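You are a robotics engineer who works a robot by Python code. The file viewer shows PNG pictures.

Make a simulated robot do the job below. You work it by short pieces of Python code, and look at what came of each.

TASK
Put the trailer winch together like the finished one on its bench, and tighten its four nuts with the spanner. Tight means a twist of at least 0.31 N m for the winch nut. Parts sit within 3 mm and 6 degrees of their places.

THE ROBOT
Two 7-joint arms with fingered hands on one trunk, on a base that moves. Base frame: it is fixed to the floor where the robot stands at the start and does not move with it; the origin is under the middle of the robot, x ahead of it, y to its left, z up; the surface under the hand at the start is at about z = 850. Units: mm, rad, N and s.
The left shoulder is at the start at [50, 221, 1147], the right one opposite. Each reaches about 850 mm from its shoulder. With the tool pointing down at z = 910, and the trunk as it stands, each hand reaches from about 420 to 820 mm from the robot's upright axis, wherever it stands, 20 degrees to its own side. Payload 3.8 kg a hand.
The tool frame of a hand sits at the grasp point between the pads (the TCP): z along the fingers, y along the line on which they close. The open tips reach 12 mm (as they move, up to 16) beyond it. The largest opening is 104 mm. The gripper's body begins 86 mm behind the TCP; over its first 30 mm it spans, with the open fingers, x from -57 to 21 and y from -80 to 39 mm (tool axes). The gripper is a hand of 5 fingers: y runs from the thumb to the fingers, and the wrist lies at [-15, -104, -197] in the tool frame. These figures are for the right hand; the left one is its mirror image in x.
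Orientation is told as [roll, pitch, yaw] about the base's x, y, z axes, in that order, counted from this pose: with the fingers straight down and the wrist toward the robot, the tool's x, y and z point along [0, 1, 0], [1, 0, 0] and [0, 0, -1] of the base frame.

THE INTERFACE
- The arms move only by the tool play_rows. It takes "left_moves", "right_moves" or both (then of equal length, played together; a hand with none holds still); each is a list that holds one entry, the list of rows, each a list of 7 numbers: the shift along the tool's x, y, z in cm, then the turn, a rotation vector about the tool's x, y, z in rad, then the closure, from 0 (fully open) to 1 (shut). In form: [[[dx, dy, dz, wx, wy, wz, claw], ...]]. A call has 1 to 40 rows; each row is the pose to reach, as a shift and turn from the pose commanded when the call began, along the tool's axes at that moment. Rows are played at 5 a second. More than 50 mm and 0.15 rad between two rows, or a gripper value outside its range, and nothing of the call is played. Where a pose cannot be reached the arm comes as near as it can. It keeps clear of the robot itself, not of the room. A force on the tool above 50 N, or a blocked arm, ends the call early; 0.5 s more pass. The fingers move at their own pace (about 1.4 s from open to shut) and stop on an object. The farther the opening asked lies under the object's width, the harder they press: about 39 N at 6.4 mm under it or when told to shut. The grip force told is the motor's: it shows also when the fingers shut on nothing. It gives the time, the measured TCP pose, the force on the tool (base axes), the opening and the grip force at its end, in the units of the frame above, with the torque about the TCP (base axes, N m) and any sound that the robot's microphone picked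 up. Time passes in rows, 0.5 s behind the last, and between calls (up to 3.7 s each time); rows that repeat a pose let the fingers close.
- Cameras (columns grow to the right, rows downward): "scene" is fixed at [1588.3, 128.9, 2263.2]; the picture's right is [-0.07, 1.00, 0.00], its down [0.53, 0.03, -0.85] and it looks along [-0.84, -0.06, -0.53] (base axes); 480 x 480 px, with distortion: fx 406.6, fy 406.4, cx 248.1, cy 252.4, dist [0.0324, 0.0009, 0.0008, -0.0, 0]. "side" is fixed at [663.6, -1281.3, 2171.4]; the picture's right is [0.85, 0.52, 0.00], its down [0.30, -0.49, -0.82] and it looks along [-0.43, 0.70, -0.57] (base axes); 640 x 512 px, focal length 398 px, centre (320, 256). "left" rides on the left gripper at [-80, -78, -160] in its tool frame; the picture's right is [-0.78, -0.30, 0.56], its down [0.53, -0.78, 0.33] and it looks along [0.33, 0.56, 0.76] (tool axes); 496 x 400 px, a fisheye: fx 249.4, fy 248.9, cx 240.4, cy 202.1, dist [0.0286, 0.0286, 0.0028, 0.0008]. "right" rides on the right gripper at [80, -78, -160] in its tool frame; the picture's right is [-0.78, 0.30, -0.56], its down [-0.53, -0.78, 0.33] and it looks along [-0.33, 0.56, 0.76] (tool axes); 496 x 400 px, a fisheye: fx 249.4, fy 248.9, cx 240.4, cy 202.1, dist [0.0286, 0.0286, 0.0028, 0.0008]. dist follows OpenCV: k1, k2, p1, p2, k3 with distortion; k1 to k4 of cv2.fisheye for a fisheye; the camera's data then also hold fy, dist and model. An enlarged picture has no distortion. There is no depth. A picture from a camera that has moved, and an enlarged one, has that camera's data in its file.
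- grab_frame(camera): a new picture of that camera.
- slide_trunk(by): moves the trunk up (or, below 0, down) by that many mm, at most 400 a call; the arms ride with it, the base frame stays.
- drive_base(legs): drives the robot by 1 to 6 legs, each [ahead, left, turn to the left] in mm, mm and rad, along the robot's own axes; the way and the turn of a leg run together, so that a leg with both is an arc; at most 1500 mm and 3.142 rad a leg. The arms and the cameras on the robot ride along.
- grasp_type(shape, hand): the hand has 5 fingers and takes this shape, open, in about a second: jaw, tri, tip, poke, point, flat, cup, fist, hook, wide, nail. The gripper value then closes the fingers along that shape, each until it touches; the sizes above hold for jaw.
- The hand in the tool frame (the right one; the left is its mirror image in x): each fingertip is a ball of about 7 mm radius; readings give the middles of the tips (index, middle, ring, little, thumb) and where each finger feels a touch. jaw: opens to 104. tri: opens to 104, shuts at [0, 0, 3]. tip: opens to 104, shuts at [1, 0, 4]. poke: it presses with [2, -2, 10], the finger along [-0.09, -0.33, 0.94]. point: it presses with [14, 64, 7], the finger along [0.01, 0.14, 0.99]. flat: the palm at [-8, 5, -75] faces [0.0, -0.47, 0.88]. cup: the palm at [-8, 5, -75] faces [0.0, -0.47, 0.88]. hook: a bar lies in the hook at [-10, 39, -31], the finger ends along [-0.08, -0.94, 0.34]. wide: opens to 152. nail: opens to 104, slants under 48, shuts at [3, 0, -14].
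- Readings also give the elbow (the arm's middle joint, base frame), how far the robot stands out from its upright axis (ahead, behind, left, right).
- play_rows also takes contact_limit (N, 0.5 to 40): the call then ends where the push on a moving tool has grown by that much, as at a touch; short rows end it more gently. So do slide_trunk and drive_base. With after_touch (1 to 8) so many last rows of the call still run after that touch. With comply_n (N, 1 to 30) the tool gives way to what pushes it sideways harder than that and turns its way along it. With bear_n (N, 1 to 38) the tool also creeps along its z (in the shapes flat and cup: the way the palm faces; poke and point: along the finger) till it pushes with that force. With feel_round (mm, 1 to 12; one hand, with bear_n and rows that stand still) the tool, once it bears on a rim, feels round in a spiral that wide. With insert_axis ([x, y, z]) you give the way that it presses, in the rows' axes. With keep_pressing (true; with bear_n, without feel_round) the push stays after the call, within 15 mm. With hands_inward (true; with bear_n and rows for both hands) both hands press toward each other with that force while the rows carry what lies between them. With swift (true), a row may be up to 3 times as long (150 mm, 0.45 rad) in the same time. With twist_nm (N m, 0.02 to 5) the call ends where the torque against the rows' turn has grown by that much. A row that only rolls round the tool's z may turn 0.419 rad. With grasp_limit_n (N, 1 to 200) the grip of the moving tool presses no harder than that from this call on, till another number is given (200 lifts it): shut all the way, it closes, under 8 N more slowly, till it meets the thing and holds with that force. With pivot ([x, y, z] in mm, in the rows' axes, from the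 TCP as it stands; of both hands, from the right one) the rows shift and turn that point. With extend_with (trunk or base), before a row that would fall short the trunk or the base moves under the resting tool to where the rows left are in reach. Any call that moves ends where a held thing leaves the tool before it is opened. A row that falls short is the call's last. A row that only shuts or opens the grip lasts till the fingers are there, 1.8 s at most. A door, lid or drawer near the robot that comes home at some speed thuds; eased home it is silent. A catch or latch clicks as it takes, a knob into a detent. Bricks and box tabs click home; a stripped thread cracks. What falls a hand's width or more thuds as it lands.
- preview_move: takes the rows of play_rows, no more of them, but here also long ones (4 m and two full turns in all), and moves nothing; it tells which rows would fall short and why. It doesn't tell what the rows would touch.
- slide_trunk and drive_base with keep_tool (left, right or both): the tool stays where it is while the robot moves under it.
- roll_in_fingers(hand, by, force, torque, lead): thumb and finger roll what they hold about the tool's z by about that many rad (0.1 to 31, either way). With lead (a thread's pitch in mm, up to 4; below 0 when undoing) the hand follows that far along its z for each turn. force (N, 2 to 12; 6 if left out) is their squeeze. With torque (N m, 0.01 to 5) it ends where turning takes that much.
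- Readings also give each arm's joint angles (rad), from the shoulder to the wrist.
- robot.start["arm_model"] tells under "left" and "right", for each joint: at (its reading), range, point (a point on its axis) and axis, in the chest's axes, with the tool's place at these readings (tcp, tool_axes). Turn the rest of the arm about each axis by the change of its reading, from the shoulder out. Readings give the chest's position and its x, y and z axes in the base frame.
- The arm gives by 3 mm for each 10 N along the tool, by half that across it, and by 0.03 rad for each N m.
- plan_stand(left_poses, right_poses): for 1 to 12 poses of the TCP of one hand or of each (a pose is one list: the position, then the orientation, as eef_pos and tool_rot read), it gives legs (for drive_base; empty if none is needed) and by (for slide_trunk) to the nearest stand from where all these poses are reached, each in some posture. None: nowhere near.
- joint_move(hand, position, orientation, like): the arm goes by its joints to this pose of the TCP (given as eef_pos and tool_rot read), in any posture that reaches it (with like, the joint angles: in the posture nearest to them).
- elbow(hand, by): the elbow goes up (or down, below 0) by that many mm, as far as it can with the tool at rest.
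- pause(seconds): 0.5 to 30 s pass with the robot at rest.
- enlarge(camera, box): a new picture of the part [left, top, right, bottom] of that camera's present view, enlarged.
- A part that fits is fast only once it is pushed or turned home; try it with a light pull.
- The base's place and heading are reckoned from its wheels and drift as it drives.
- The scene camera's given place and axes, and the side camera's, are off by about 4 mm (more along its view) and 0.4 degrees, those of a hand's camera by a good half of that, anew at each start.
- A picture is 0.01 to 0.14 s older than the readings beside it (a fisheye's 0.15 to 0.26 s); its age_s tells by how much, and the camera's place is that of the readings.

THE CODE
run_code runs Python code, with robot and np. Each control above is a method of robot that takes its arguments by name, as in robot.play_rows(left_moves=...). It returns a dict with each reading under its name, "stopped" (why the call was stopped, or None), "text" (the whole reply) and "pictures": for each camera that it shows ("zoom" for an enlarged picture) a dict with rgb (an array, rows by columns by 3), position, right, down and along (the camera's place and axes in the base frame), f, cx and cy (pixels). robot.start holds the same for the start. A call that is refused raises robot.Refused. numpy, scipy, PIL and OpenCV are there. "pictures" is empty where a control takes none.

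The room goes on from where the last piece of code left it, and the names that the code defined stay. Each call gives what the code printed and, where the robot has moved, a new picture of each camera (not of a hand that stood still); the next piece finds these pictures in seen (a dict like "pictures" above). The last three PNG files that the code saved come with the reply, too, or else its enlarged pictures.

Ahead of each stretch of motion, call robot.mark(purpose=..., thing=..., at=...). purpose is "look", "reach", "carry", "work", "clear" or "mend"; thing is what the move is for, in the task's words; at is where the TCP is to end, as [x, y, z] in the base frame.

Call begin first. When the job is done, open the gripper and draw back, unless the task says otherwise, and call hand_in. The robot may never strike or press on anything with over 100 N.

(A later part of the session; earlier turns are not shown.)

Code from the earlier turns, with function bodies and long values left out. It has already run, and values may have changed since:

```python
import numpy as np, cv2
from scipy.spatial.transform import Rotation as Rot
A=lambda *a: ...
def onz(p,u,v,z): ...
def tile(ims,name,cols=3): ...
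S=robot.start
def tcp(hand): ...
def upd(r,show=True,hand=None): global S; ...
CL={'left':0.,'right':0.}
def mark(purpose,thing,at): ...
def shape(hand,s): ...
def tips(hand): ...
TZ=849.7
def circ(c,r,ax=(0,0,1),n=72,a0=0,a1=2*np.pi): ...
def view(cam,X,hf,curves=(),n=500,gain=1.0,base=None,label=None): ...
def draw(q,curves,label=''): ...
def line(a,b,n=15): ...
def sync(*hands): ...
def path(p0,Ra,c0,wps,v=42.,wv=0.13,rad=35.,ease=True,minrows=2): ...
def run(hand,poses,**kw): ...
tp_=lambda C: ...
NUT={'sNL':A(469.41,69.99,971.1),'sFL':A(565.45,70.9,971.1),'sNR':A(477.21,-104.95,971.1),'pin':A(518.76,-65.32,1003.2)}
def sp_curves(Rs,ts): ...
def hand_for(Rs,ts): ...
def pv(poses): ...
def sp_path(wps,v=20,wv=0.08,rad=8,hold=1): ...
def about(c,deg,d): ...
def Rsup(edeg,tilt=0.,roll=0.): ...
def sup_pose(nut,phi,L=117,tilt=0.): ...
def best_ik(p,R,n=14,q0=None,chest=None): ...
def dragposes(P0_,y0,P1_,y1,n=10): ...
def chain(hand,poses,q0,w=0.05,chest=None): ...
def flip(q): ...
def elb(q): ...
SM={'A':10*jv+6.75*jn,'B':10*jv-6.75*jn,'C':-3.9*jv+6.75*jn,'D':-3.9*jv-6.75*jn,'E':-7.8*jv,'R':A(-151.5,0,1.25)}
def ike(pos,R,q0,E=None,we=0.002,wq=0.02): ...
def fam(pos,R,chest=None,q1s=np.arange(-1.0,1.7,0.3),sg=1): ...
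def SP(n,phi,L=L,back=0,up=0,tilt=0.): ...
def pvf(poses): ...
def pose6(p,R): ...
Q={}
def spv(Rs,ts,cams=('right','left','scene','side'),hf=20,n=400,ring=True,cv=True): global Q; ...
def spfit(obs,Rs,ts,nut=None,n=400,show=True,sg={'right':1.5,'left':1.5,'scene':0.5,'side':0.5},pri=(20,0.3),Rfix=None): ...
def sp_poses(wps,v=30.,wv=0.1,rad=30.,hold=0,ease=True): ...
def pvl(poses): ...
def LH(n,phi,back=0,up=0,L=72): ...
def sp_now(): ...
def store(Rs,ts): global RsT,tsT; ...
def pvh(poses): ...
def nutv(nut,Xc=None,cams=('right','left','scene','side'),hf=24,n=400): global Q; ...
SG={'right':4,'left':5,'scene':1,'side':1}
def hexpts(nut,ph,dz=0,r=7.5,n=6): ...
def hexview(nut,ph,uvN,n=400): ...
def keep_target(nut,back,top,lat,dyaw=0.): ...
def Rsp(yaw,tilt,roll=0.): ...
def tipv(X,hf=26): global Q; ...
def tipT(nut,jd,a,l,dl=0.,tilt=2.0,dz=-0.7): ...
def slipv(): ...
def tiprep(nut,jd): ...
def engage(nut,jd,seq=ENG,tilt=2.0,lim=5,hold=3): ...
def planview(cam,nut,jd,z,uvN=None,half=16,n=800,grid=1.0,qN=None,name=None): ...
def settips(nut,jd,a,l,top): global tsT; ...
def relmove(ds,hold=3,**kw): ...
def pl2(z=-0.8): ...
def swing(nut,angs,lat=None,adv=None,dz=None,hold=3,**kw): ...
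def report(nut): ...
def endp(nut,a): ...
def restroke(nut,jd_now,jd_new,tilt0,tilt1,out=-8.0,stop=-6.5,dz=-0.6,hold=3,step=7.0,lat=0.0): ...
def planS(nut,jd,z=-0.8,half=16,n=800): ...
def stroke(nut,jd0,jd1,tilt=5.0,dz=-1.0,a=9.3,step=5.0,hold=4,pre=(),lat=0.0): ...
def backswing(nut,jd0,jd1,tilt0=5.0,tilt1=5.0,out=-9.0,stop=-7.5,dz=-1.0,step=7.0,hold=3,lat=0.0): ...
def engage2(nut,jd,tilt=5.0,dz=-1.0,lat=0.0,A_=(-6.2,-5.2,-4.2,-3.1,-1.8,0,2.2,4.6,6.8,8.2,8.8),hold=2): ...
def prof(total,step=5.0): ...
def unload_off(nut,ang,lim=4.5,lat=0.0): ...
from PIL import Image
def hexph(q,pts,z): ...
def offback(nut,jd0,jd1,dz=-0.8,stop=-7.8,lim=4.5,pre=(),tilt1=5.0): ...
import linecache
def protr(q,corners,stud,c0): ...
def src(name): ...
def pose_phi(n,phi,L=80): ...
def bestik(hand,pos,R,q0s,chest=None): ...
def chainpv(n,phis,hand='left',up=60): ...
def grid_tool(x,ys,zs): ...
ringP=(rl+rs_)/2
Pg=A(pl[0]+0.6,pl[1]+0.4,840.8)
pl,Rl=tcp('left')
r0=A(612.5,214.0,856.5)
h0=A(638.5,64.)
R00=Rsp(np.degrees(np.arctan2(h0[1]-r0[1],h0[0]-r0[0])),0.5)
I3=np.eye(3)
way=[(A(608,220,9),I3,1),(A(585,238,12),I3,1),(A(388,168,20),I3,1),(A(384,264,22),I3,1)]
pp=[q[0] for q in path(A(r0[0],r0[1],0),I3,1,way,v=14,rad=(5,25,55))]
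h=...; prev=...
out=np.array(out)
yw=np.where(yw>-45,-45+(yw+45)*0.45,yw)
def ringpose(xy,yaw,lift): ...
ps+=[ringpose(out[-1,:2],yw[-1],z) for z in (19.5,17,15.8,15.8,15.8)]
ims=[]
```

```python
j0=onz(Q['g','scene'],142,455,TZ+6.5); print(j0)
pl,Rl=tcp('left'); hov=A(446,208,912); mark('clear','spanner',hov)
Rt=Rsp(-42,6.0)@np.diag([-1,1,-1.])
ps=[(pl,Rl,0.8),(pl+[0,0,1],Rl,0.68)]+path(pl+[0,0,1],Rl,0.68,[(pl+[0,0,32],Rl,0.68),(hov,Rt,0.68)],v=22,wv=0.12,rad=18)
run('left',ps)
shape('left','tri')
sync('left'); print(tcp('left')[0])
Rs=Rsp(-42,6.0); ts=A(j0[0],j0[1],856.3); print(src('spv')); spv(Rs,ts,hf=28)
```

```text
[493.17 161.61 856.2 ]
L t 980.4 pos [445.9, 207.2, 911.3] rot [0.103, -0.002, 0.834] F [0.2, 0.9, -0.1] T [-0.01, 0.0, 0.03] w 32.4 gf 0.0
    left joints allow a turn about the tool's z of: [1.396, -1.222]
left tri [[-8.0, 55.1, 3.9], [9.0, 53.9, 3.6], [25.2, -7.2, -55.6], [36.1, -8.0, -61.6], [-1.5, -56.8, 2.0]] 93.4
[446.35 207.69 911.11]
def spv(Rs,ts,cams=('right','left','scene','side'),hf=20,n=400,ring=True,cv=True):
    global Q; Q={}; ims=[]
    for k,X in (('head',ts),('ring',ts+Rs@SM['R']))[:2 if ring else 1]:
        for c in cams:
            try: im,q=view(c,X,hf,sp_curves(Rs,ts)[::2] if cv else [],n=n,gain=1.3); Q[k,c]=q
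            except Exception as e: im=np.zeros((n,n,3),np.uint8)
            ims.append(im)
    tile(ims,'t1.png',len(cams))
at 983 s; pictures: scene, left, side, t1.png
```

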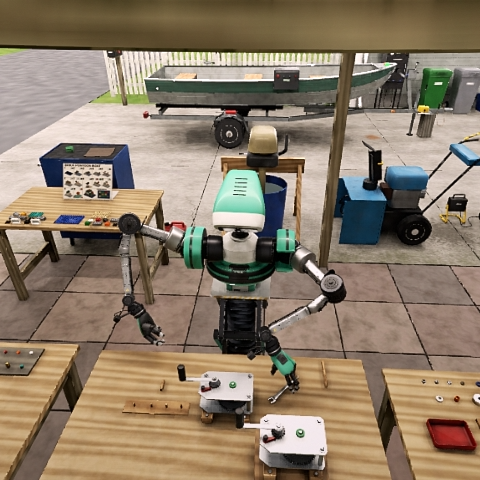

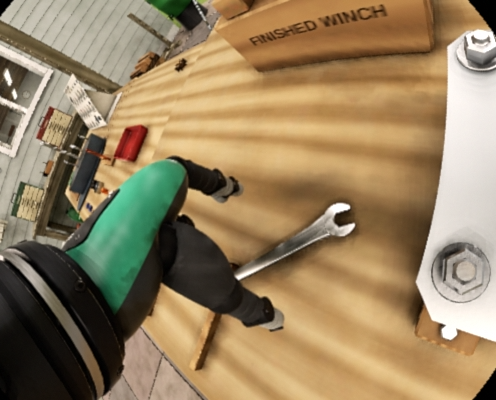

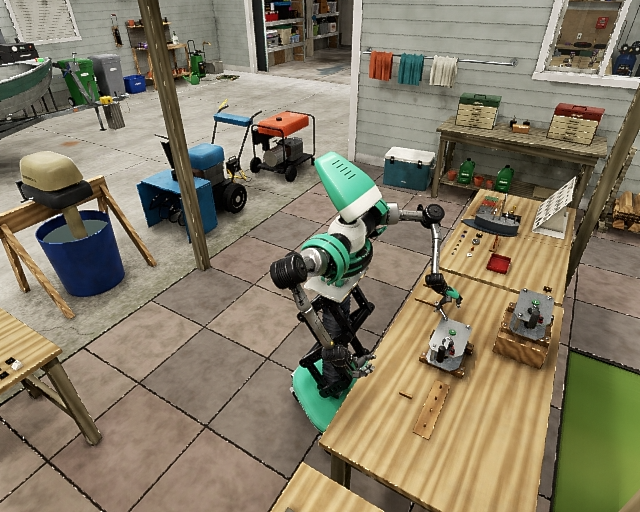

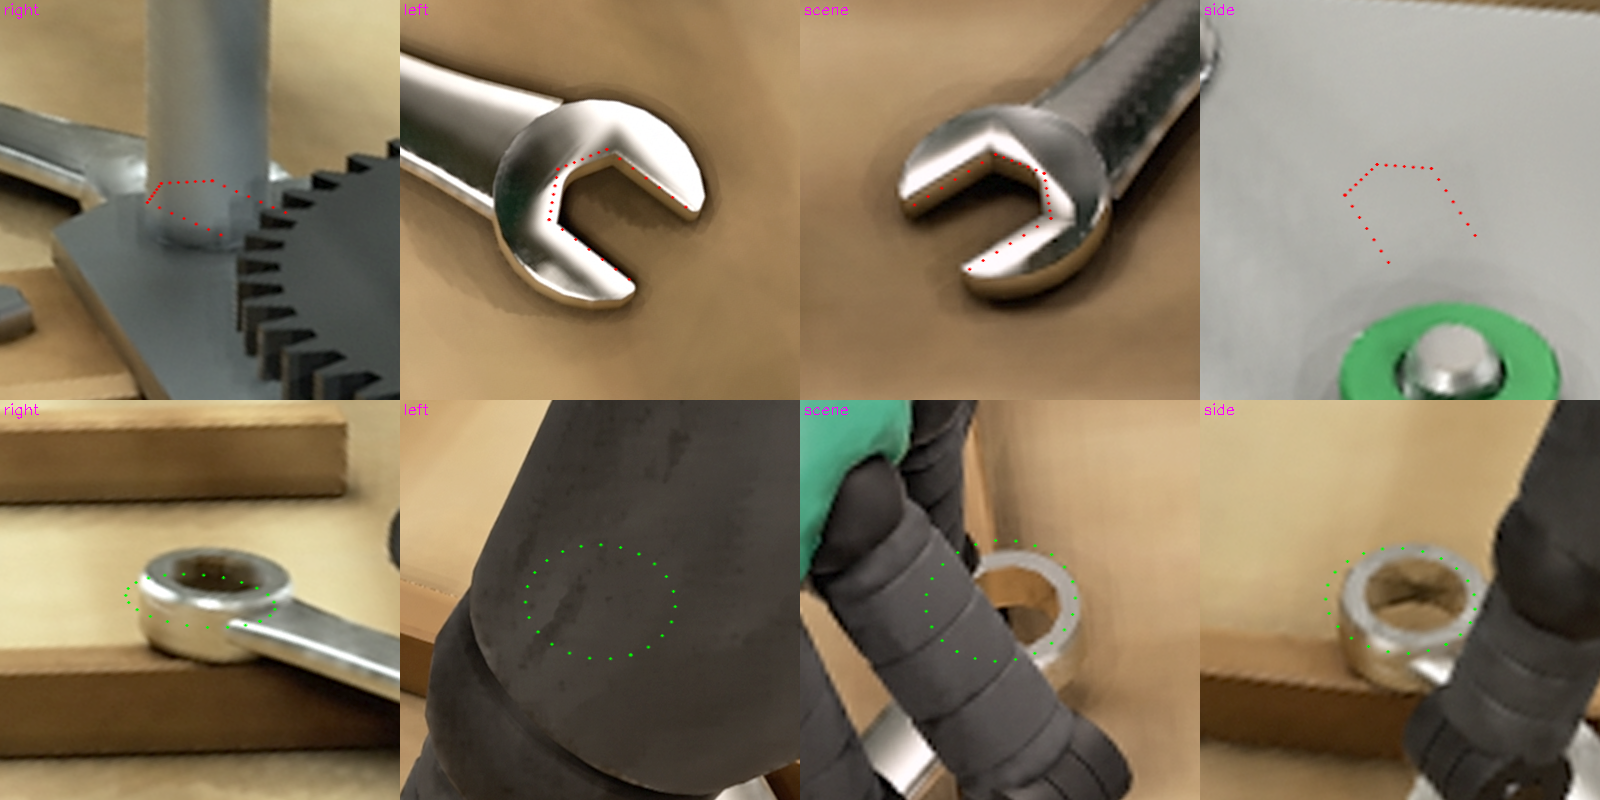

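```python
obs={'left':{'A':(695,213),'B':(634,287),'C':(613,152),'D':(556,223),'E':(566,176)},
'scene':{'B':(905,203),'D':(993,149),'E':(1042,177),'C':(1046,217),'A':(963,267),'R':(1006,610)},
'side':{'R':(1415,595)},'right':{'R':(216,574)}}
Rs,ts=spfit(obs,Rs,ts,sg={'right':4,'left':1.5,'scene':0.7,'side':0.7})
print('ring',ts+Rs@SM['R'])
print(src('tipv'))
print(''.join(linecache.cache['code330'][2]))
# close look at the shank's section
G=ts+Rs@A(-71,0,-2.75)
ims=[]
for c in ('right','left','scene'):
    im,q=view(c,G,22,[line(ts+Rs@A(-90,s*5,-2.75),ts+Rs@A(-52,s*5,-2.75),20) for s in (-1,1)],n=600,gain=1.3); ims.append(im)
tile(ims,'t3.png',3)
```

```text
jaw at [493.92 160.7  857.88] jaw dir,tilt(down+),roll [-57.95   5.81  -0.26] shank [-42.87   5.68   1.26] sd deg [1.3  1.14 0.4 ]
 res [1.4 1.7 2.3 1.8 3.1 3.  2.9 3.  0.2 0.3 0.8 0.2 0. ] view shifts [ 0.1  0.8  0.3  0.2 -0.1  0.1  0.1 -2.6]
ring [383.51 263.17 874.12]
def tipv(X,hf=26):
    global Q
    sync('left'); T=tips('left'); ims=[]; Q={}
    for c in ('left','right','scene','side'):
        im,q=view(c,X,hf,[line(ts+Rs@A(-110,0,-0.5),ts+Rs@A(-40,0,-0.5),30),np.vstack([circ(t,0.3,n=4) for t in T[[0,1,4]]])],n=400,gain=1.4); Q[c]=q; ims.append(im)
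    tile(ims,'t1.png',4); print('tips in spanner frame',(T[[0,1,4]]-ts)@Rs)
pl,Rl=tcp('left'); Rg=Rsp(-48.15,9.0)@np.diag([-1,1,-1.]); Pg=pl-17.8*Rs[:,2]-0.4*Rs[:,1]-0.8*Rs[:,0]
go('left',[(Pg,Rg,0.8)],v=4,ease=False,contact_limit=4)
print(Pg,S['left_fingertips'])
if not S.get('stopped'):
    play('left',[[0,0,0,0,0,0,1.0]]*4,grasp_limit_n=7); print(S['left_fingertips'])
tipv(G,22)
at 985 s; pictures: t2.png, t3.png
```

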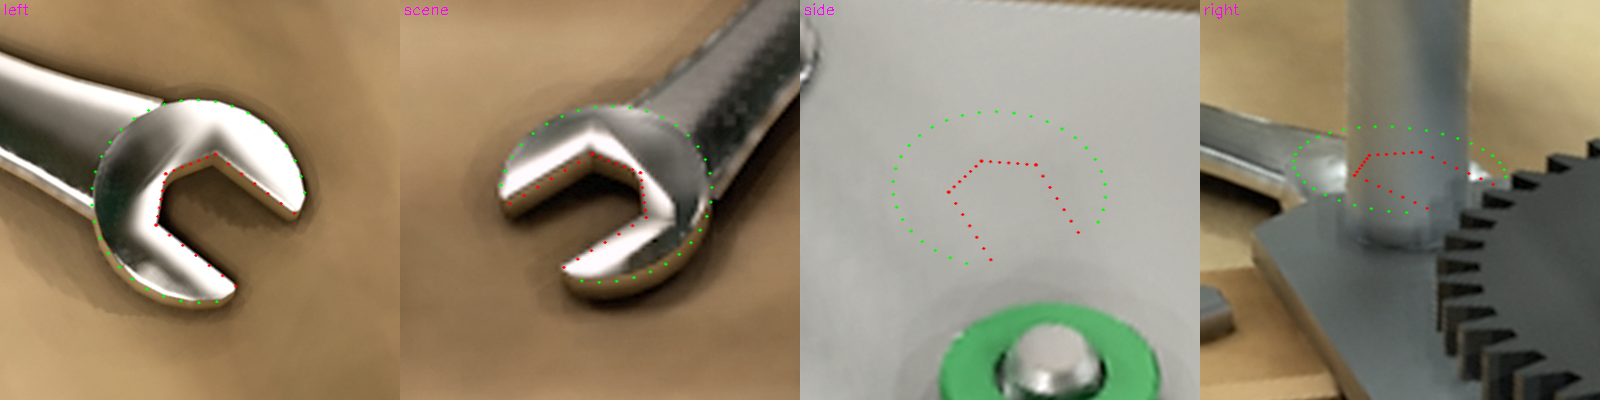

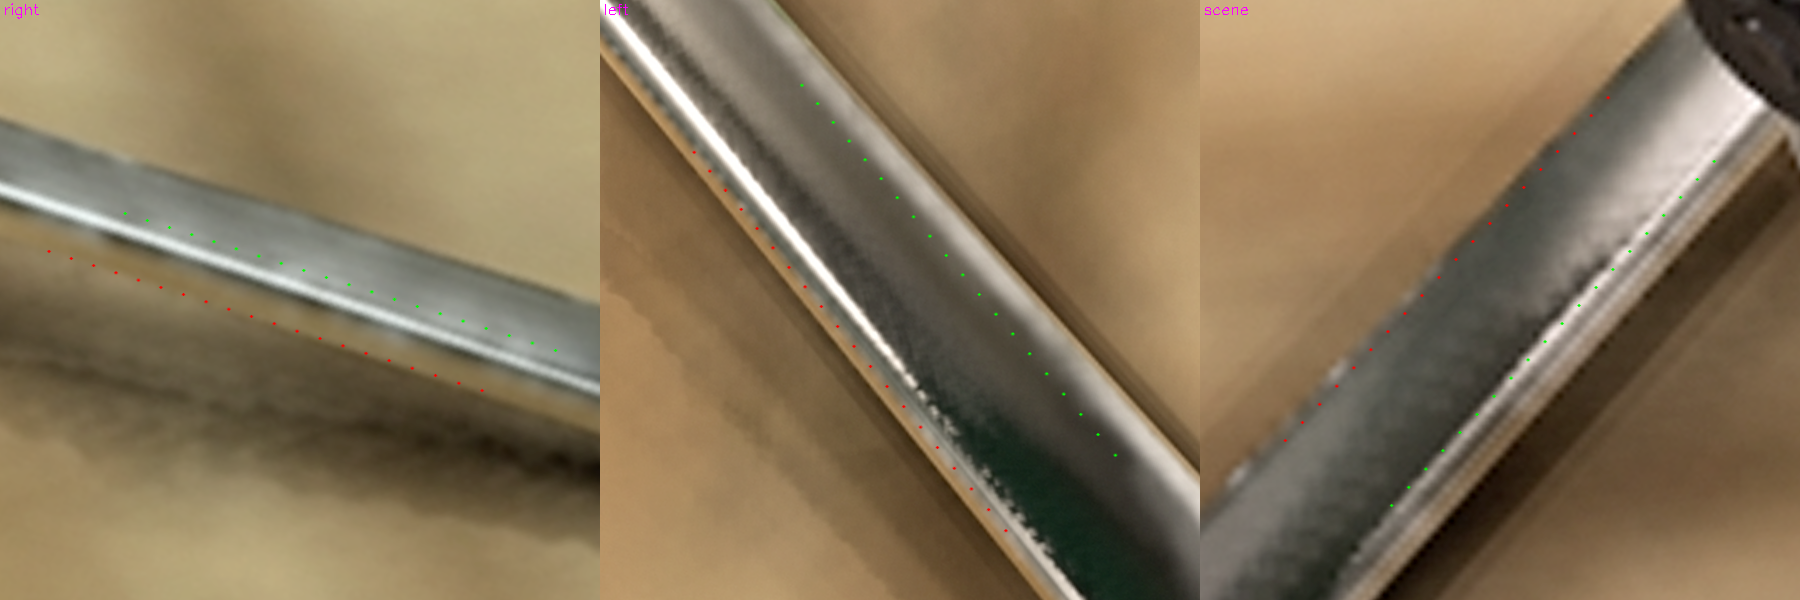

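```python
ts=ts-[0,0,1.3]; Rs=Rsp(-42.87,5.7,0.8)
Rt=Rs@np.diag([-1,1,-1.])@Rot.from_euler('x',np.radians(-2.5)).as_matrix()
Fx=A([[-9,17.5,4.1],[8.4,17.5,4.0],[0,-18,2.7]]); G=ts+Rs@A(-74,0,-2.75)
Pg=G-Rt@A(0,-0.3,3.35); print(((Pg+Fx@Rt.T)-ts)@Rs)
mark('reach','spanner',Pg)
pl,Rl=tcp('left'); zt=Rt[:,2]; Pu=Pg-17*zt
ps=[(pl+(Pu-pl)*t,Rt,c) for t,c in zip((0.1,0.25,0.42,0.6,0.76,0.9,1.0),(0.15,0.3,0.45,0.6,0.72,0.8,0.8))]
ps+=[(Pg-d*zt,Rt,0.8) for d in (13,9,5.5,2.8,1.2,0.8,0.8,0.8,0.8)]
run('left',ps,contact_limit=4); print(S['left_fingertips'])
def tipv2(X,hf=24,n=520):
    global Q
    sync('left'); T=tips('left'); ims=[]; Q={}
    for c in ('left','right','scene'):
        im,q=view(c,X,hf,[np.vstack([line(ts+Rs@A(-105,s*5.7,-2.75),ts+Rs@A(-45,s*5.7,-2.75),20) for s in (-1,1)]),np.vstack([circ(t,0.3,n=4) for t in T[[0,1,4]]])],n=n,gain=1.4); Q[c]=q; ims.append(im)
    tile(ims,'t1.png',3); print('tips in spanner frame',(T[[0,1,4]]-ts)@Rs)
tipv2(G)
```

```text
[[-65.    17.82  -2.72]
 [-82.4   17.81  -2.62]
 [-74.   -17.71  -2.87]]
L t 988.8 pos [440.9, 210.4, 865.5] rot [0.101, -0.051, 0.816] F [-0.1, 0.0, 0.6] T [0.02, 0.0, 0.02] w 21.0 gf 0.2
    left_mean force: [0.02, -0.03, 0.2] | right_mean force: [0.25, -0.02, -0.53] | left joints allow a turn about the tool's z of: [1.396, -1.222]
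[[-8.1, 16.8, 4.2], [7.9, 16.7, 3.8], [25.2, -7.2, -55.6], [36.1, -8.0, -61.6], [0.3, -18.3, 2.8]]
tips in spanner frame [[-65.6   17.28  -1.67]
 [-81.6   17.18  -1.27]
 [-74.03 -17.84  -1.63]]
at 989 s; pictures: scene, left, side, t1.png
```

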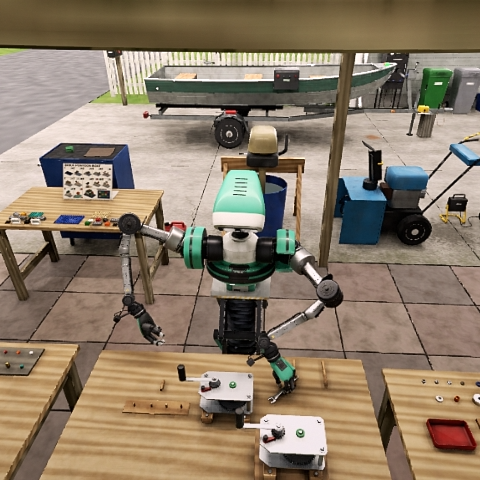

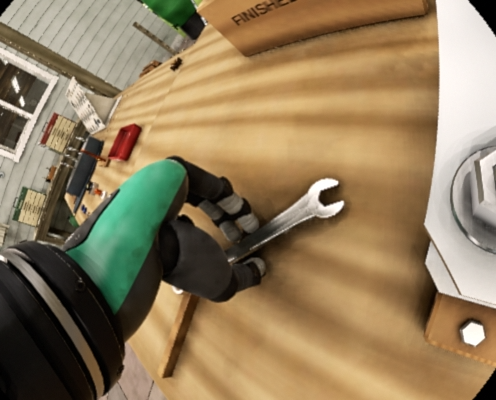

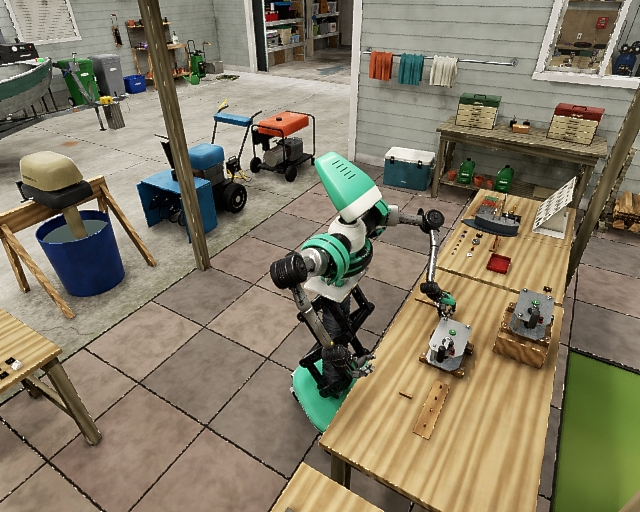

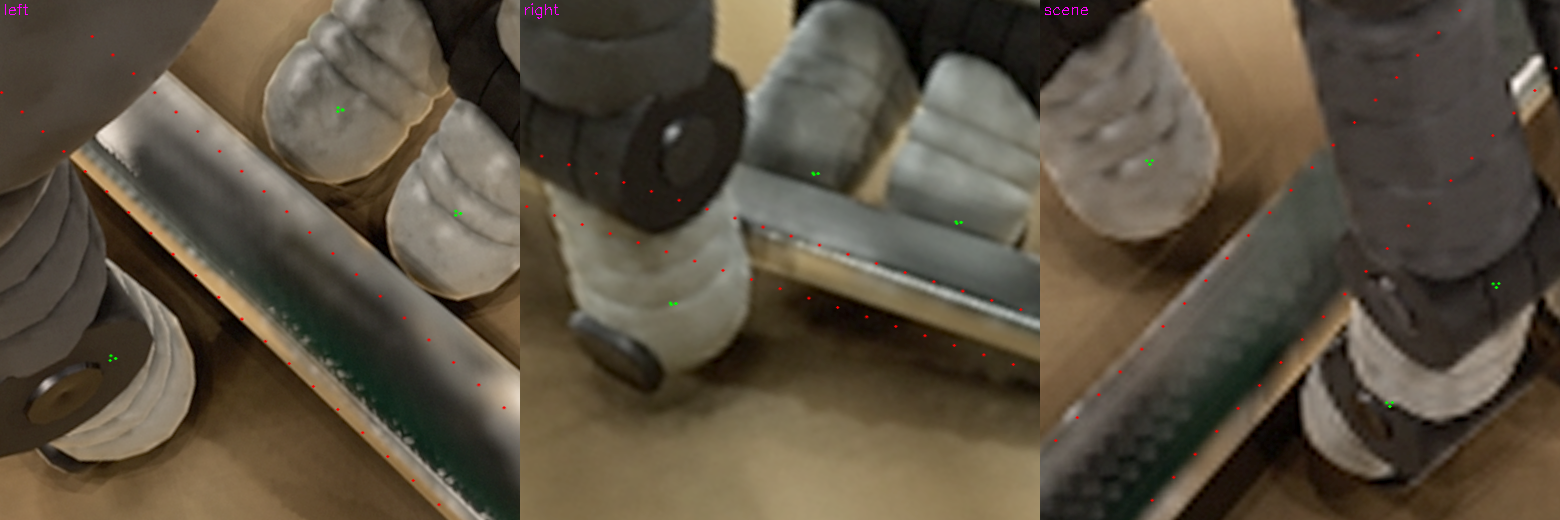

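```python
T=tips('left')
im,q=view('right',G+[0,0,1],26,[],n=1040,gain=1.5)
cam=q['position']; cs=[]
for t in T[[0,1,4]]:
    d=(t-cam)/np.linalg.norm(t-cam); e1=np.cross(d,[0,0,1]); e1/=np.linalg.norm(e1); e2=np.cross(d,e1)
    cs.append(np.array([t+7.3*(np.cos(a)*e1+np.sin(a)*e2) for a in np.linspace(0,2*np.pi,28,endpoint=False)]))
im=draw(q,[np.vstack(cs),line(ts+Rs@A(-105,0.8,-2.75),ts+Rs@A(-45,0.8,-2.75),30)],'right'); Image.fromarray(im).save('t1.png')
```

```text
at 989 s; pictures: t1.png
```

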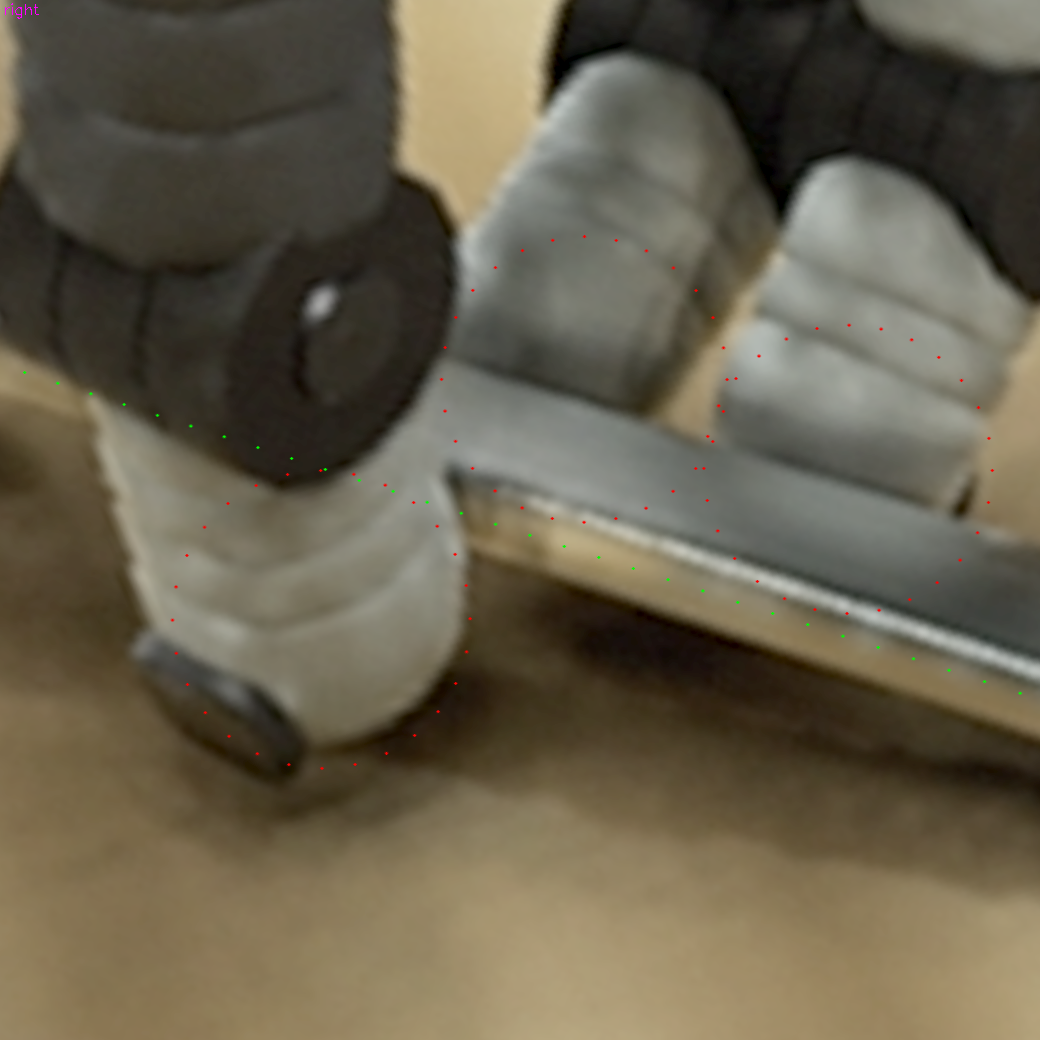

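```python
pl,Rl=tcp('left'); mark('reach','spanner',pl)
run('left',[(pl+0.6*Rs[:,1]+0.2*Rs[:,2],Rl,1.0)]*4,grasp_limit_n=7); print(S['left_fingertips'])
tipv2(G)
```

```text
L t 990.4 pos [441.1, 210.4, 865.9] rot [0.101, -0.051, 0.816] F [0.1, -0.1, -1.1] T [0.03, 0.0, -0.03] w 8.4 gf 7.0
    left_mean force: [-0.17, 0.15, 0.07] | left_touch: [[-9.0, 5.4, 4.1], [9.3, 6.5, 3.5], -, -, [0.1, -8.0, 2.2]] | right_mean force: [0.33, 0.13, -0.1] | left joints allow a turn about the tool's z of: [1.396, -1.222]
[[-9.1, 9.9, 4.1], [9.0, 11.5, 4.2], [25.3, -7.0, -62.6], [36.6, -7.8, -67.7], [-0.2, -14.2, 3.2]]
tips in spanner frame [[-64.48  10.54  -1.38]
 [-82.58  12.16  -1.41]
 [-73.4  -13.57  -1.41]]
at 990 s; pictures: scene, left, side, t1.png
```

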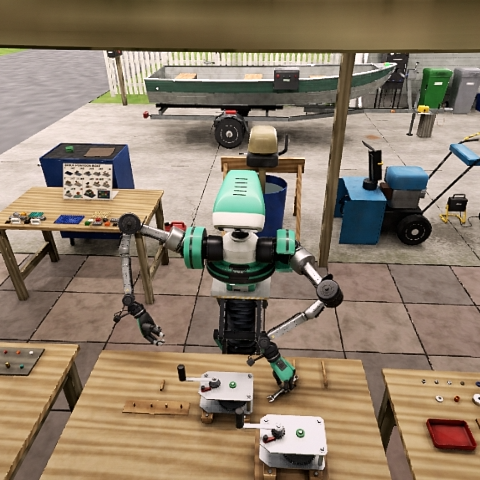

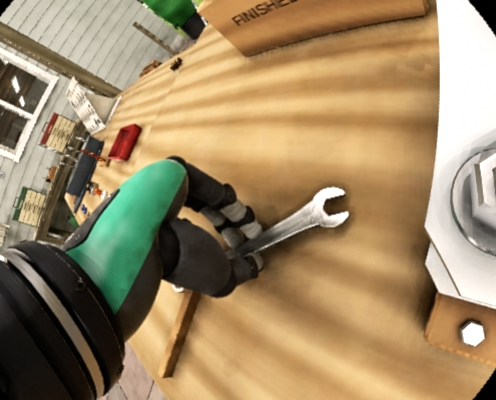

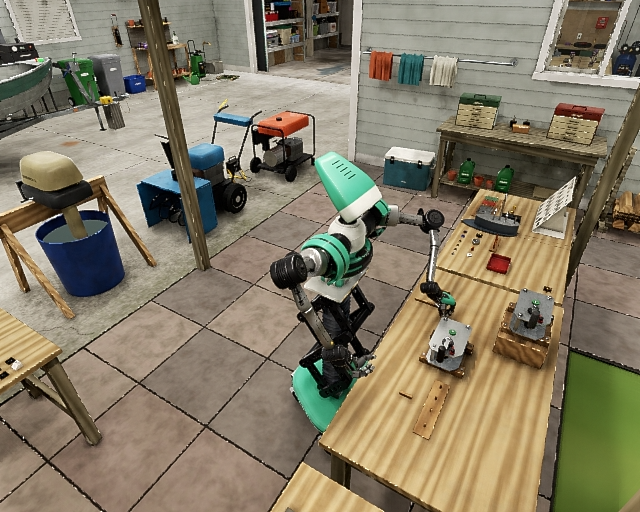

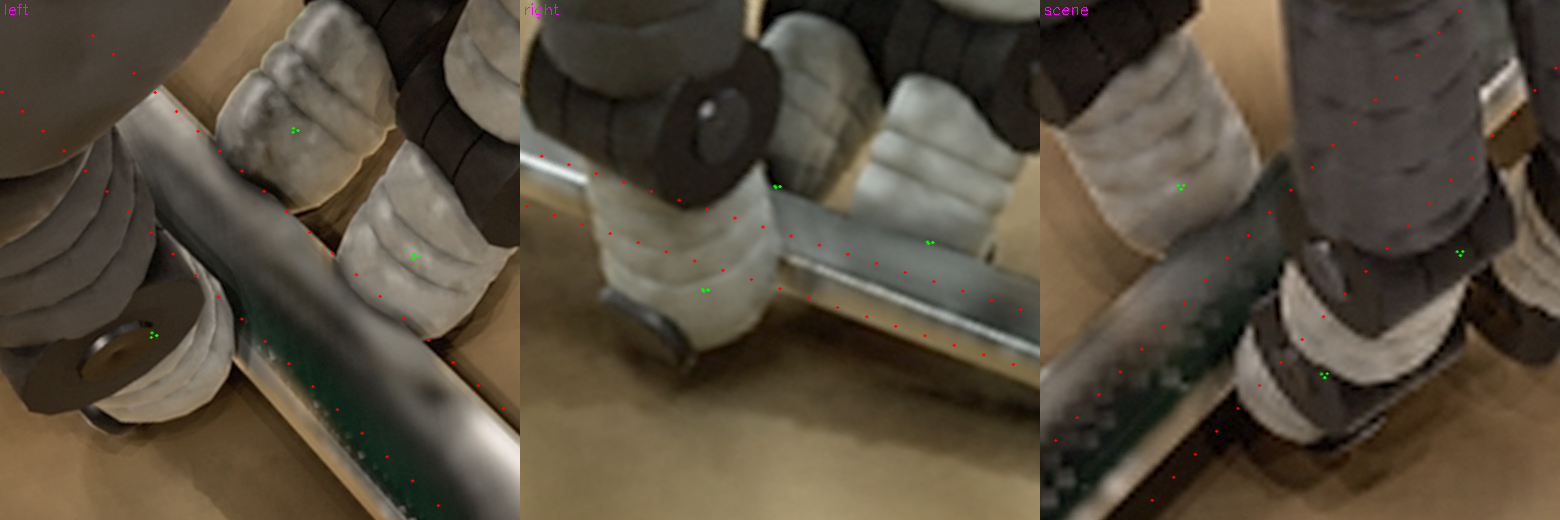

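```python
Rs=Rsp(-48,5.7,0.8); ts=G-Rs@A(-74,0,-2.75)+[-1,-1,0]
spv(Rs,ts,hf=24)
```

```text
at 990 s; pictures: t1.png
```

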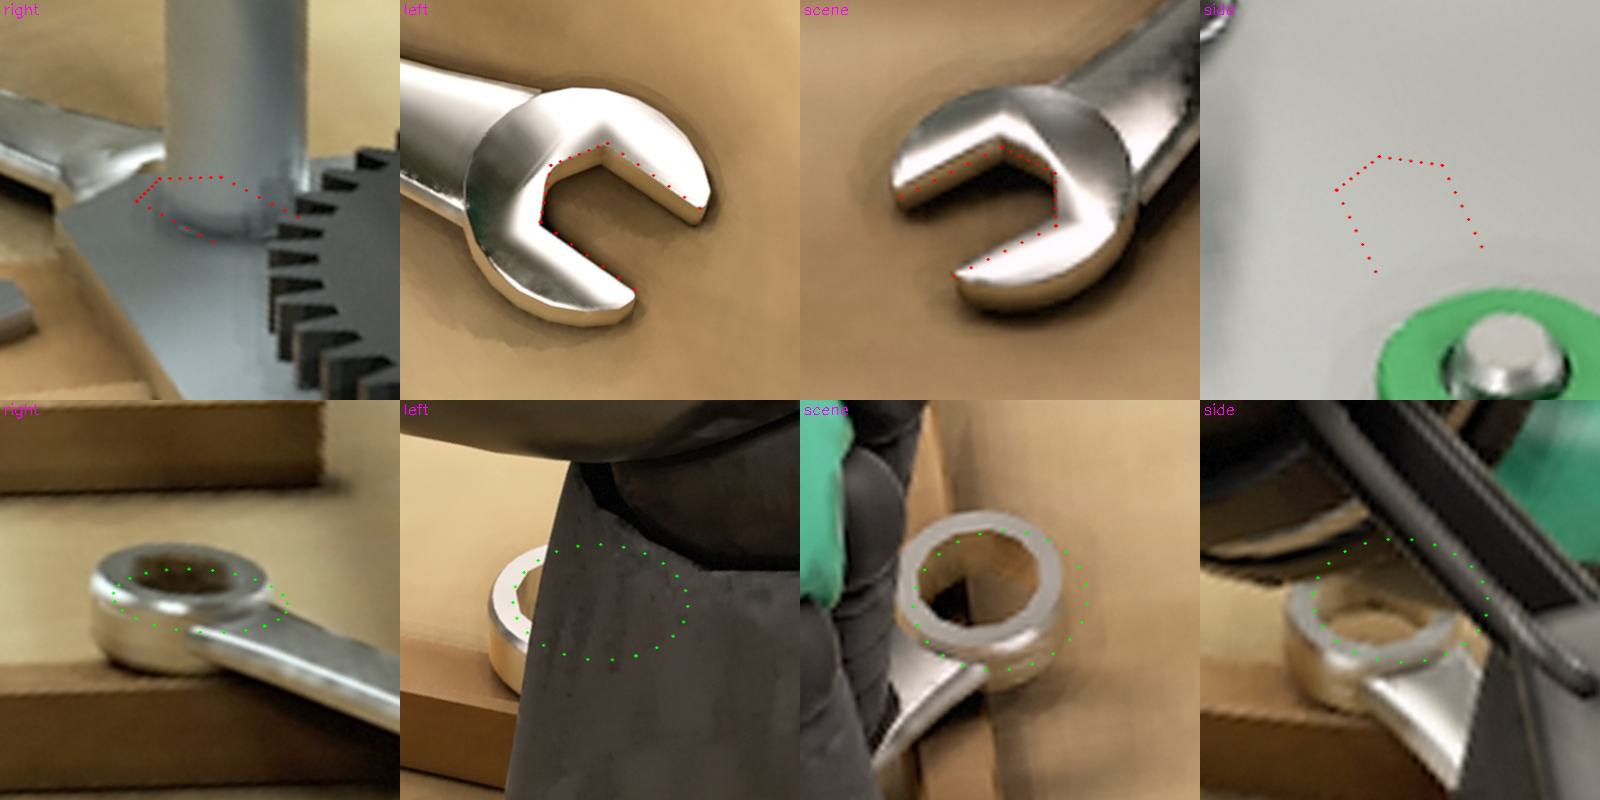

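```python
obs={'left':{'A':(699,210),'B':(633,292),'C':(603,145),'D':(541,223),'E':(547,175)},
'scene':{'B':(900,194),'D':(1001,143),'E':(1053,175),'C':(1056,224),'A':(955,273),'R':(980,580)},
'side':{'R':(1373,603)},'right':{'R':(181,574)}}
Rs,ts=spfit(obs,Rs,ts,sg={'right':4,'left':1.5,'scene':0.7,'side':0.7},show=False); store(Rs,ts)
REFL=robot.enlarge(camera='left',box=[225,160,355,275])['pictures']['zoom']['rgb']
nut=NUT['sFL']; jd=-82.2
pl,Rl=tcp('left')
pre=[(pl,Rl,1.0)]*2+[(pl+[0,0,z],Rl,1.0) for z in (2,6,12)]
Ta=(Rsp(-55,5.5),A(512,150,905)); Tb=(Rsp(-64,5.0),A(545,130,984)); Tc=tipT(nut,jd,-13,0,0,5.0,7.0)
pp=path(ts+[0,0,12],Rs,1.0,[(t,R_,1.0) for R_,t in (Ta,Tb,Tc)],v=14,wv=0.05,rad=(20,22))
ps=pre+[hand_for(R_,t)+(1.0,) for t,R_,c in pp[1:]]; ps+=[ps[-1]]*3
print(len(ps),pvh(ps)); print(A([q[0] for q in ps]).round(0).T); print(A([q[0] for q in pp]).round(0).T)
```

```text
jaw at [487.66 154.86 856.8 ] jaw dir,tilt(down+),roll [-61.99   5.63  -2.41] shank [-46.92   6.06  -0.86] sd deg [1.03 1.05 0.32]
 res [1.5 1.2 1.6 2.6 6.4 0.5 0.5 2.9 0.6 1.  0.3 0.3 0. ] view shifts [ 0.1  0.1  0.2  0.3 -0.2  0.1  0.1 -2.7]
in hand: jaw [-72.97  -9.04   1.68] ZYX [-3.99  0.14 -3.47] pinch in spanner [-68.62   2.25  -2.  ]
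21 every row is in reach
[[441. 441. 441. 441. 441. 453. 463. 472. 480. 487. 494. 500. 507. 515. 524. 531. 536. 537. 537. 537. 537.]
 [211. 211. 211. 211. 211. 211. 212. 211. 210. 208. 205. 203. 201. 195. 185. 173. 166. 162. 162. 162. 162.]
 [866. 866. 868. 872. 878. 892. 903. 914. 926. 938. 951. 963. 975. 985. 989. 988. 987. 986. 986. 986. 986.]]
[[491. 497. 504. 511. 517. 522. 528. 533. 538. 544. 551. 557. 561. 562.]
 [154. 153. 151. 149. 147. 144. 141. 137. 134. 128. 117. 105.  97.  94.]
 [873. 882. 894. 905. 918. 930. 942. 955. 967. 977. 981. 980. 979. 978.]]
at 990 s; pictures: scene, side, 3401_zoom.png
```

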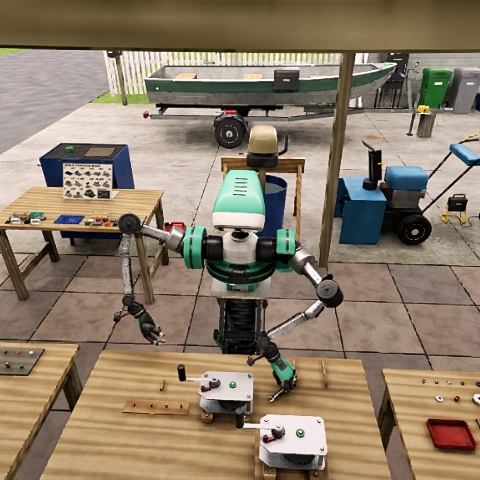

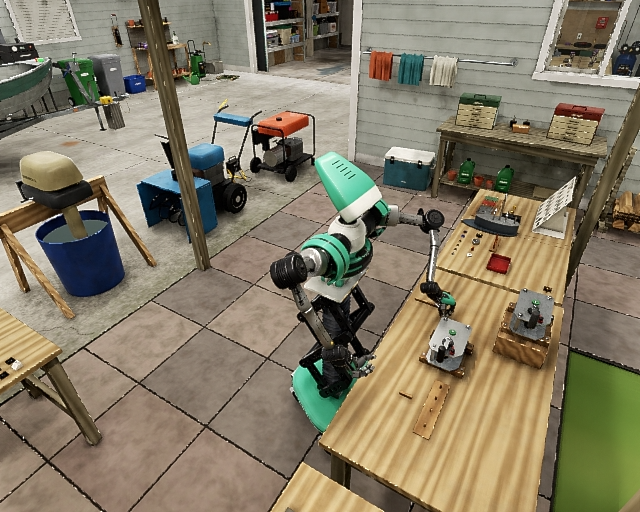

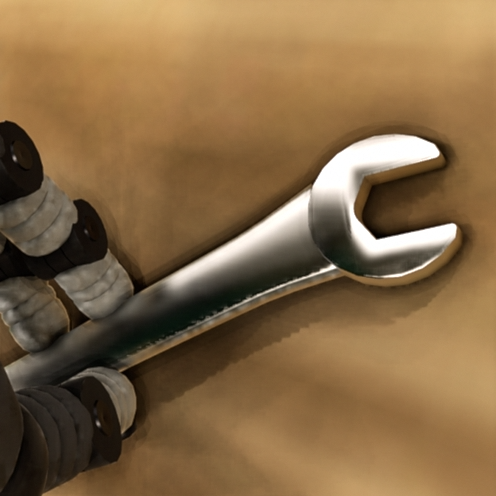

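```python
ps=pre+[hand_for(R_,t)+(1.0,) for t,R_,c in pp]; ps+=[ps[-1]]*3
mark('carry','spanner to the far-left nut',ps[-1][0])
run('left',ps,grasp_limit_n=10); print(S['left_fingertips']); sync('left'); tiprep(nut,jd); nutv(nut,hf=26); slipv()
```

```text
L t 994.9 pos [537.7, 161.4, 985.9] rot [0.074, -0.095, 0.463] F [0.0, -0.3, -0.2] T [0.01, -0.02, -0.02] w 8.5 gf 9.9
    left_mean force: [0.02, 0.24, -0.61] | left_touch: [[-8.8, 4.8, 4.0], [9.1, 5.5, 4.5], -, -, [0.0, -8.5, 3.0]] | right_mean force: [0.27, 0.03, -0.47] | left joints allow a turn about the tool's z of: [3.316, -1.92]
[[-9.1, 9.9, 4.1], [9.0, 11.5, 4.2], [26.5, -4.2, -65.9], [36.8, -6.6, -70.8], [-0.2, -14.2, 3.2]]
tips: along -12.53 across -0.06, turned 0.1 deg, top 6.47
at 995 s; pictures: scene, left, side, t1.png, t3.png
```

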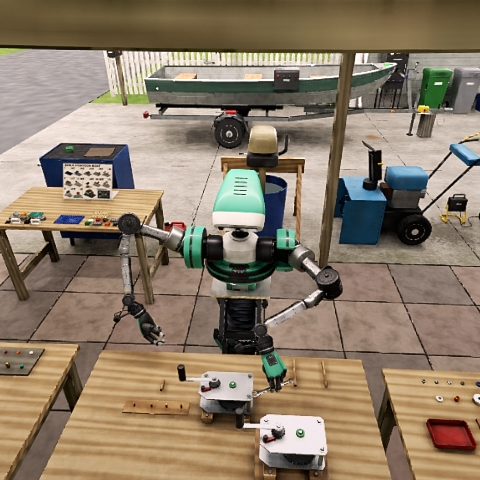

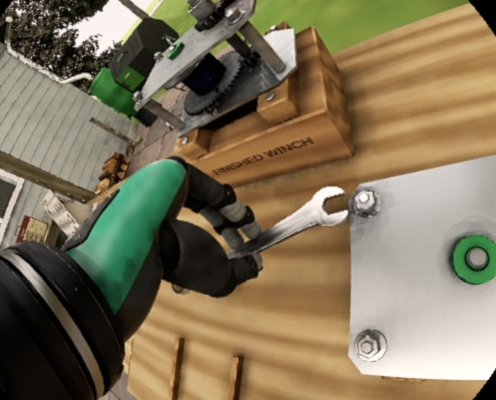

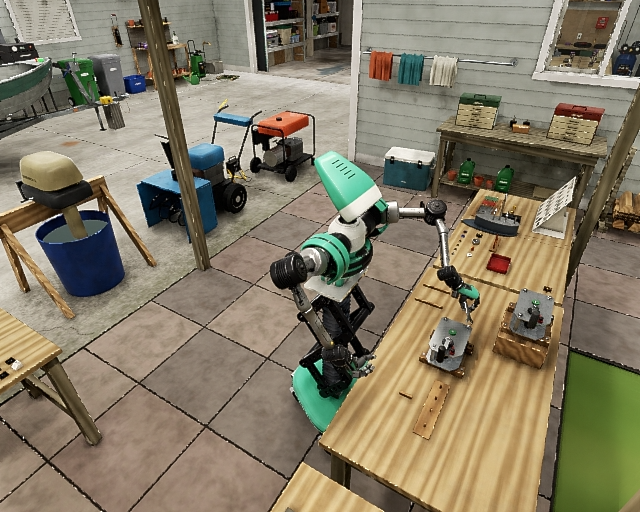

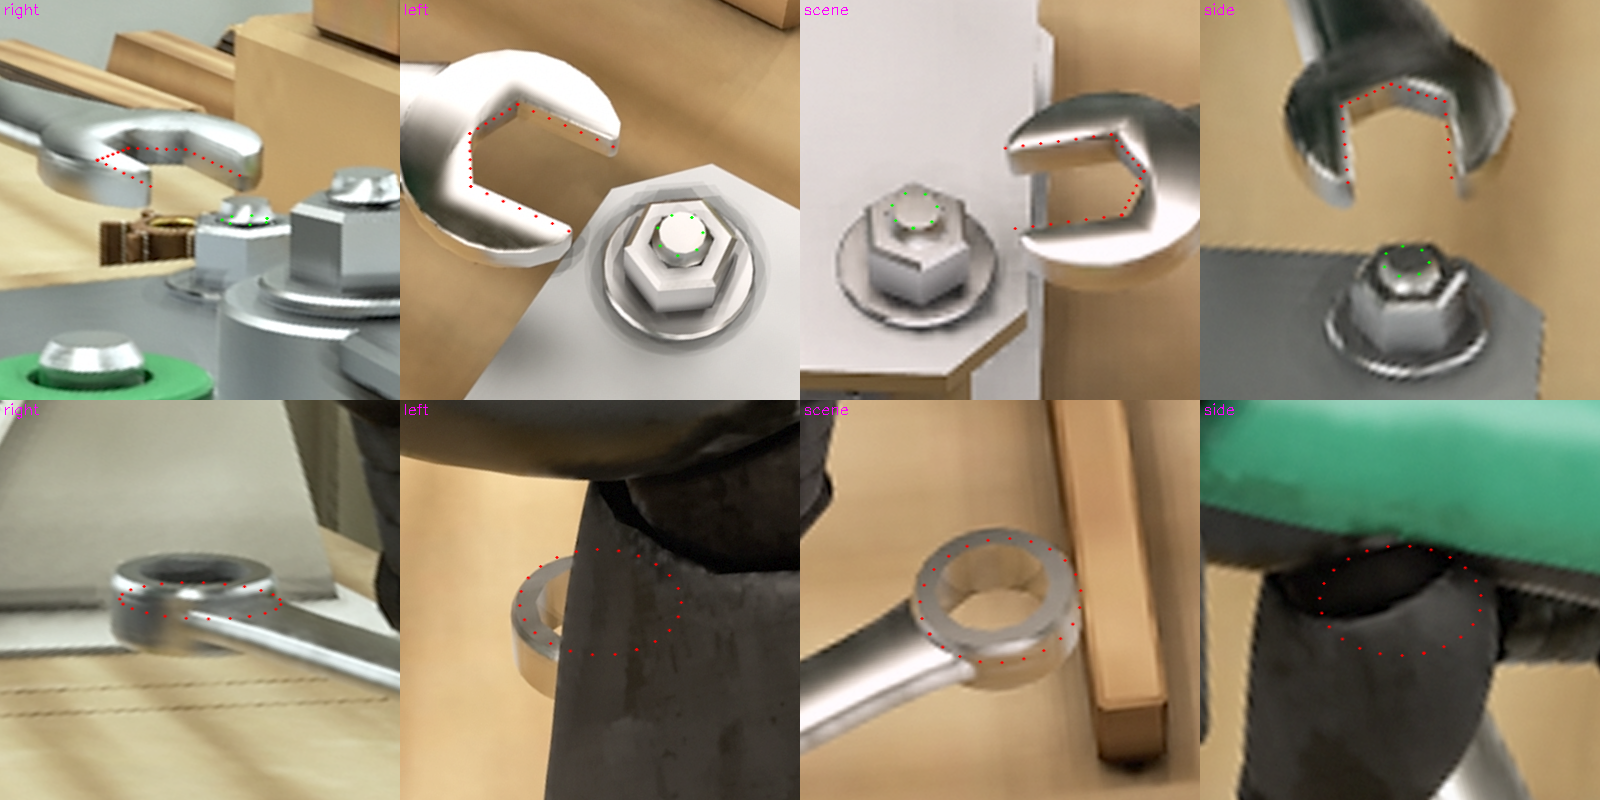

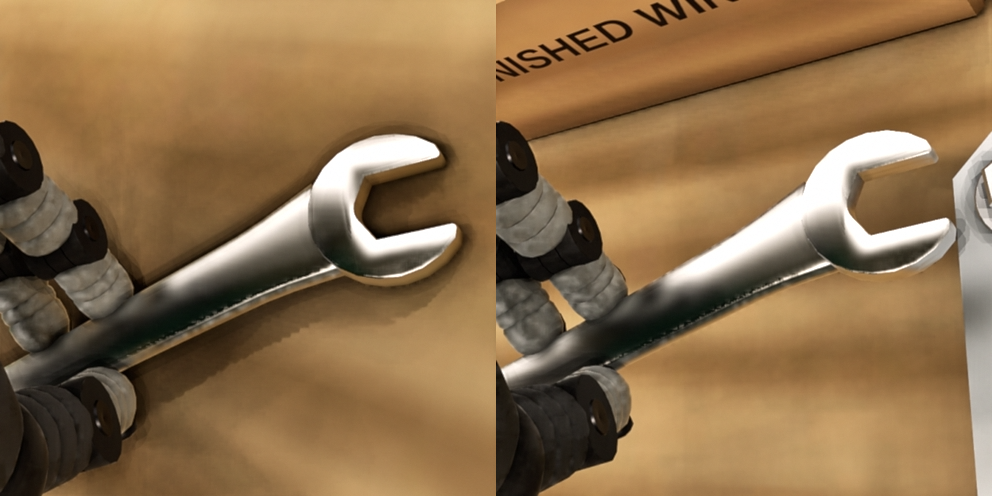

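```python
obs={'left':{'A':(615,139),'B':(571,231),'C':(517,97),'D':(472,184),'E':(472,135),'N':(681,232),'R':(590,606)},
'scene':{'B':(1008,149),'D':(1115,134),'E':(1146,172),'C':(1125,217),'A':(1021,235),'N':(914,209),'R':(996,590)},
'side':{'B':(1353,183),'D':(1342,103),'E':(1391,80),'C':(1449,99),'A':(1462,178),'N':(1411,262)},
'right':{'B':(151,169),'D':(97,138),'C':(185,132),'A':(247,157),'N':(246,203),'R':(193,571)}}
Rs_,ts_=spfit(obs,*sp_now(),nut=nut,sg=SG); store(Rs_,ts_); tiprep(nut,jd)
```

```text
jaw at [562.33  93.24 977.72] jaw dir,tilt(down+),roll [-81.43   5.38   0.41] shank [-66.37   5.09   1.79] sd deg [0.32 0.63 0.14]
 res [4.5 3.5 4.6 0.3 4.6 0.8 4.5 0.7 0.8 0.5 0.8 2.5 1.6 0.6 0.6 1.9 2.2 0.4 3.3 0.6 0.7 4.  0.9 7.4 0.4 1.1] view shifts [ 0.3 -0.2  0.4  0.3  0.6  0.   0.1 -2.2]
 along -22.56 across 0.25 top above nut top 6.62
in hand: jaw [-72.9   -8.98   1.54] ZYX [-3.38  0.64 -3.39] pinch in spanner [-68.5    2.97  -2.71]
tips: along -12.60 across 0.08, turned 0.8 deg, top 6.62
at 995 s; pictures: t2.png
```

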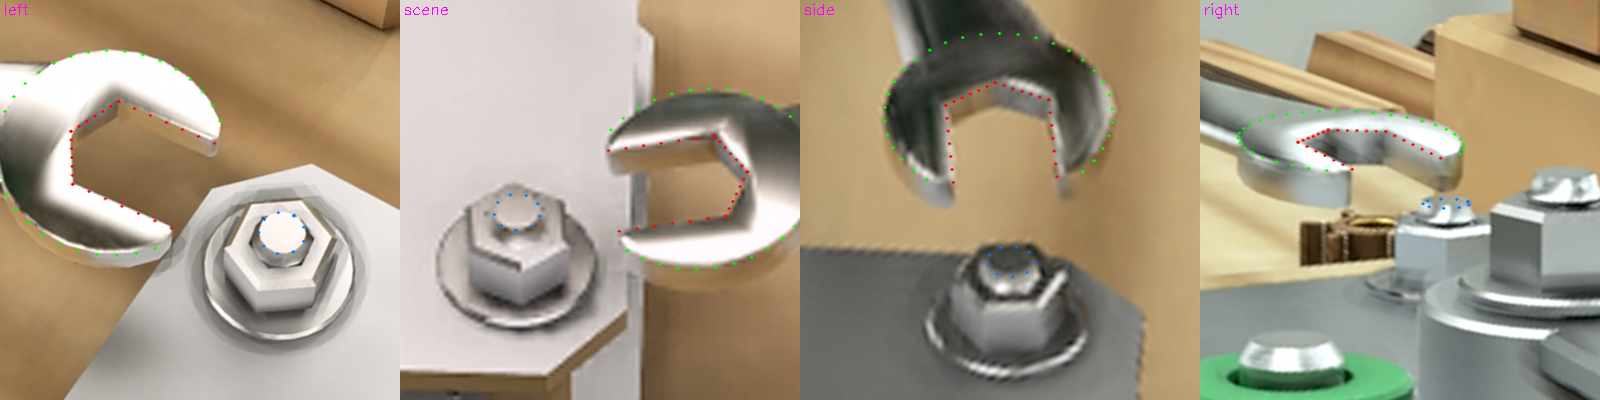

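```python
def engage3(nut,jd,a0,z0,dz=-0.8,tilt=5.0,lat=0.0,aend=8.8):
    seq=[(a0+(-7.5-a0)*f,z0+(dz-z0)*g) for f,g in ((0.15,0.2),(0.4,0.55),(0.7,0.85),(1,1))] if z0-dz>2 else []
    seq+=[(a,dz) for a in (-6.2,-5.2,-4.2,-3.1,-1.8,0,2.2,4.6,6.8,aend-0.6,aend)]
    ps=[hand_for(*tipT(nut,jd,a,lat,0,tilt,z))+(1.0,) for a,z in seq]; return ps+[ps[-1]]*2
ps=engage3(nut,jd,-12.6,6.6)
mark('work','spanner onto the far-left nut',ps[-1][0])
run('left',ps,contact_limit=4.5); report(nut); tiprep(nut,jd); nutv(nut,hf=22)
```

```text
L t 998.5 pos [540.8, 141.0, 979.2] rot [0.069, -0.082, 0.456] F [-0.3, 0.0, 0.1] T [-0.01, -0.01, -0.01] w 8.6 gf 10.1
    left_mean force: [0.21, -0.23, -0.5] | left_touch: [[-8.5, 5.3, 4.8], [8.9, 6.0, 2.9], -, -, [0.1, -7.9, 3.2]] | right_mean force: [0.16, 0.09, -0.13] | left joints allow a turn about the tool's z of: [1.222, -1.92]
jaw dir -82.0 | force along 0.26 across 0.18 z -0.50 (mean) | torque about nut -0.019 (force part -0.009) | centre along -2.3 across 0.4 top 0.7 [[-9.1, 9.9, 4.1], [9.0, 11.5, 4.2], [1.0, -13.3, 3.0]]
tips: along 7.69 across 0.41, turned 0.2 deg, top 0.72
at 999 s; pictures: scene, left, side, t1.png
```

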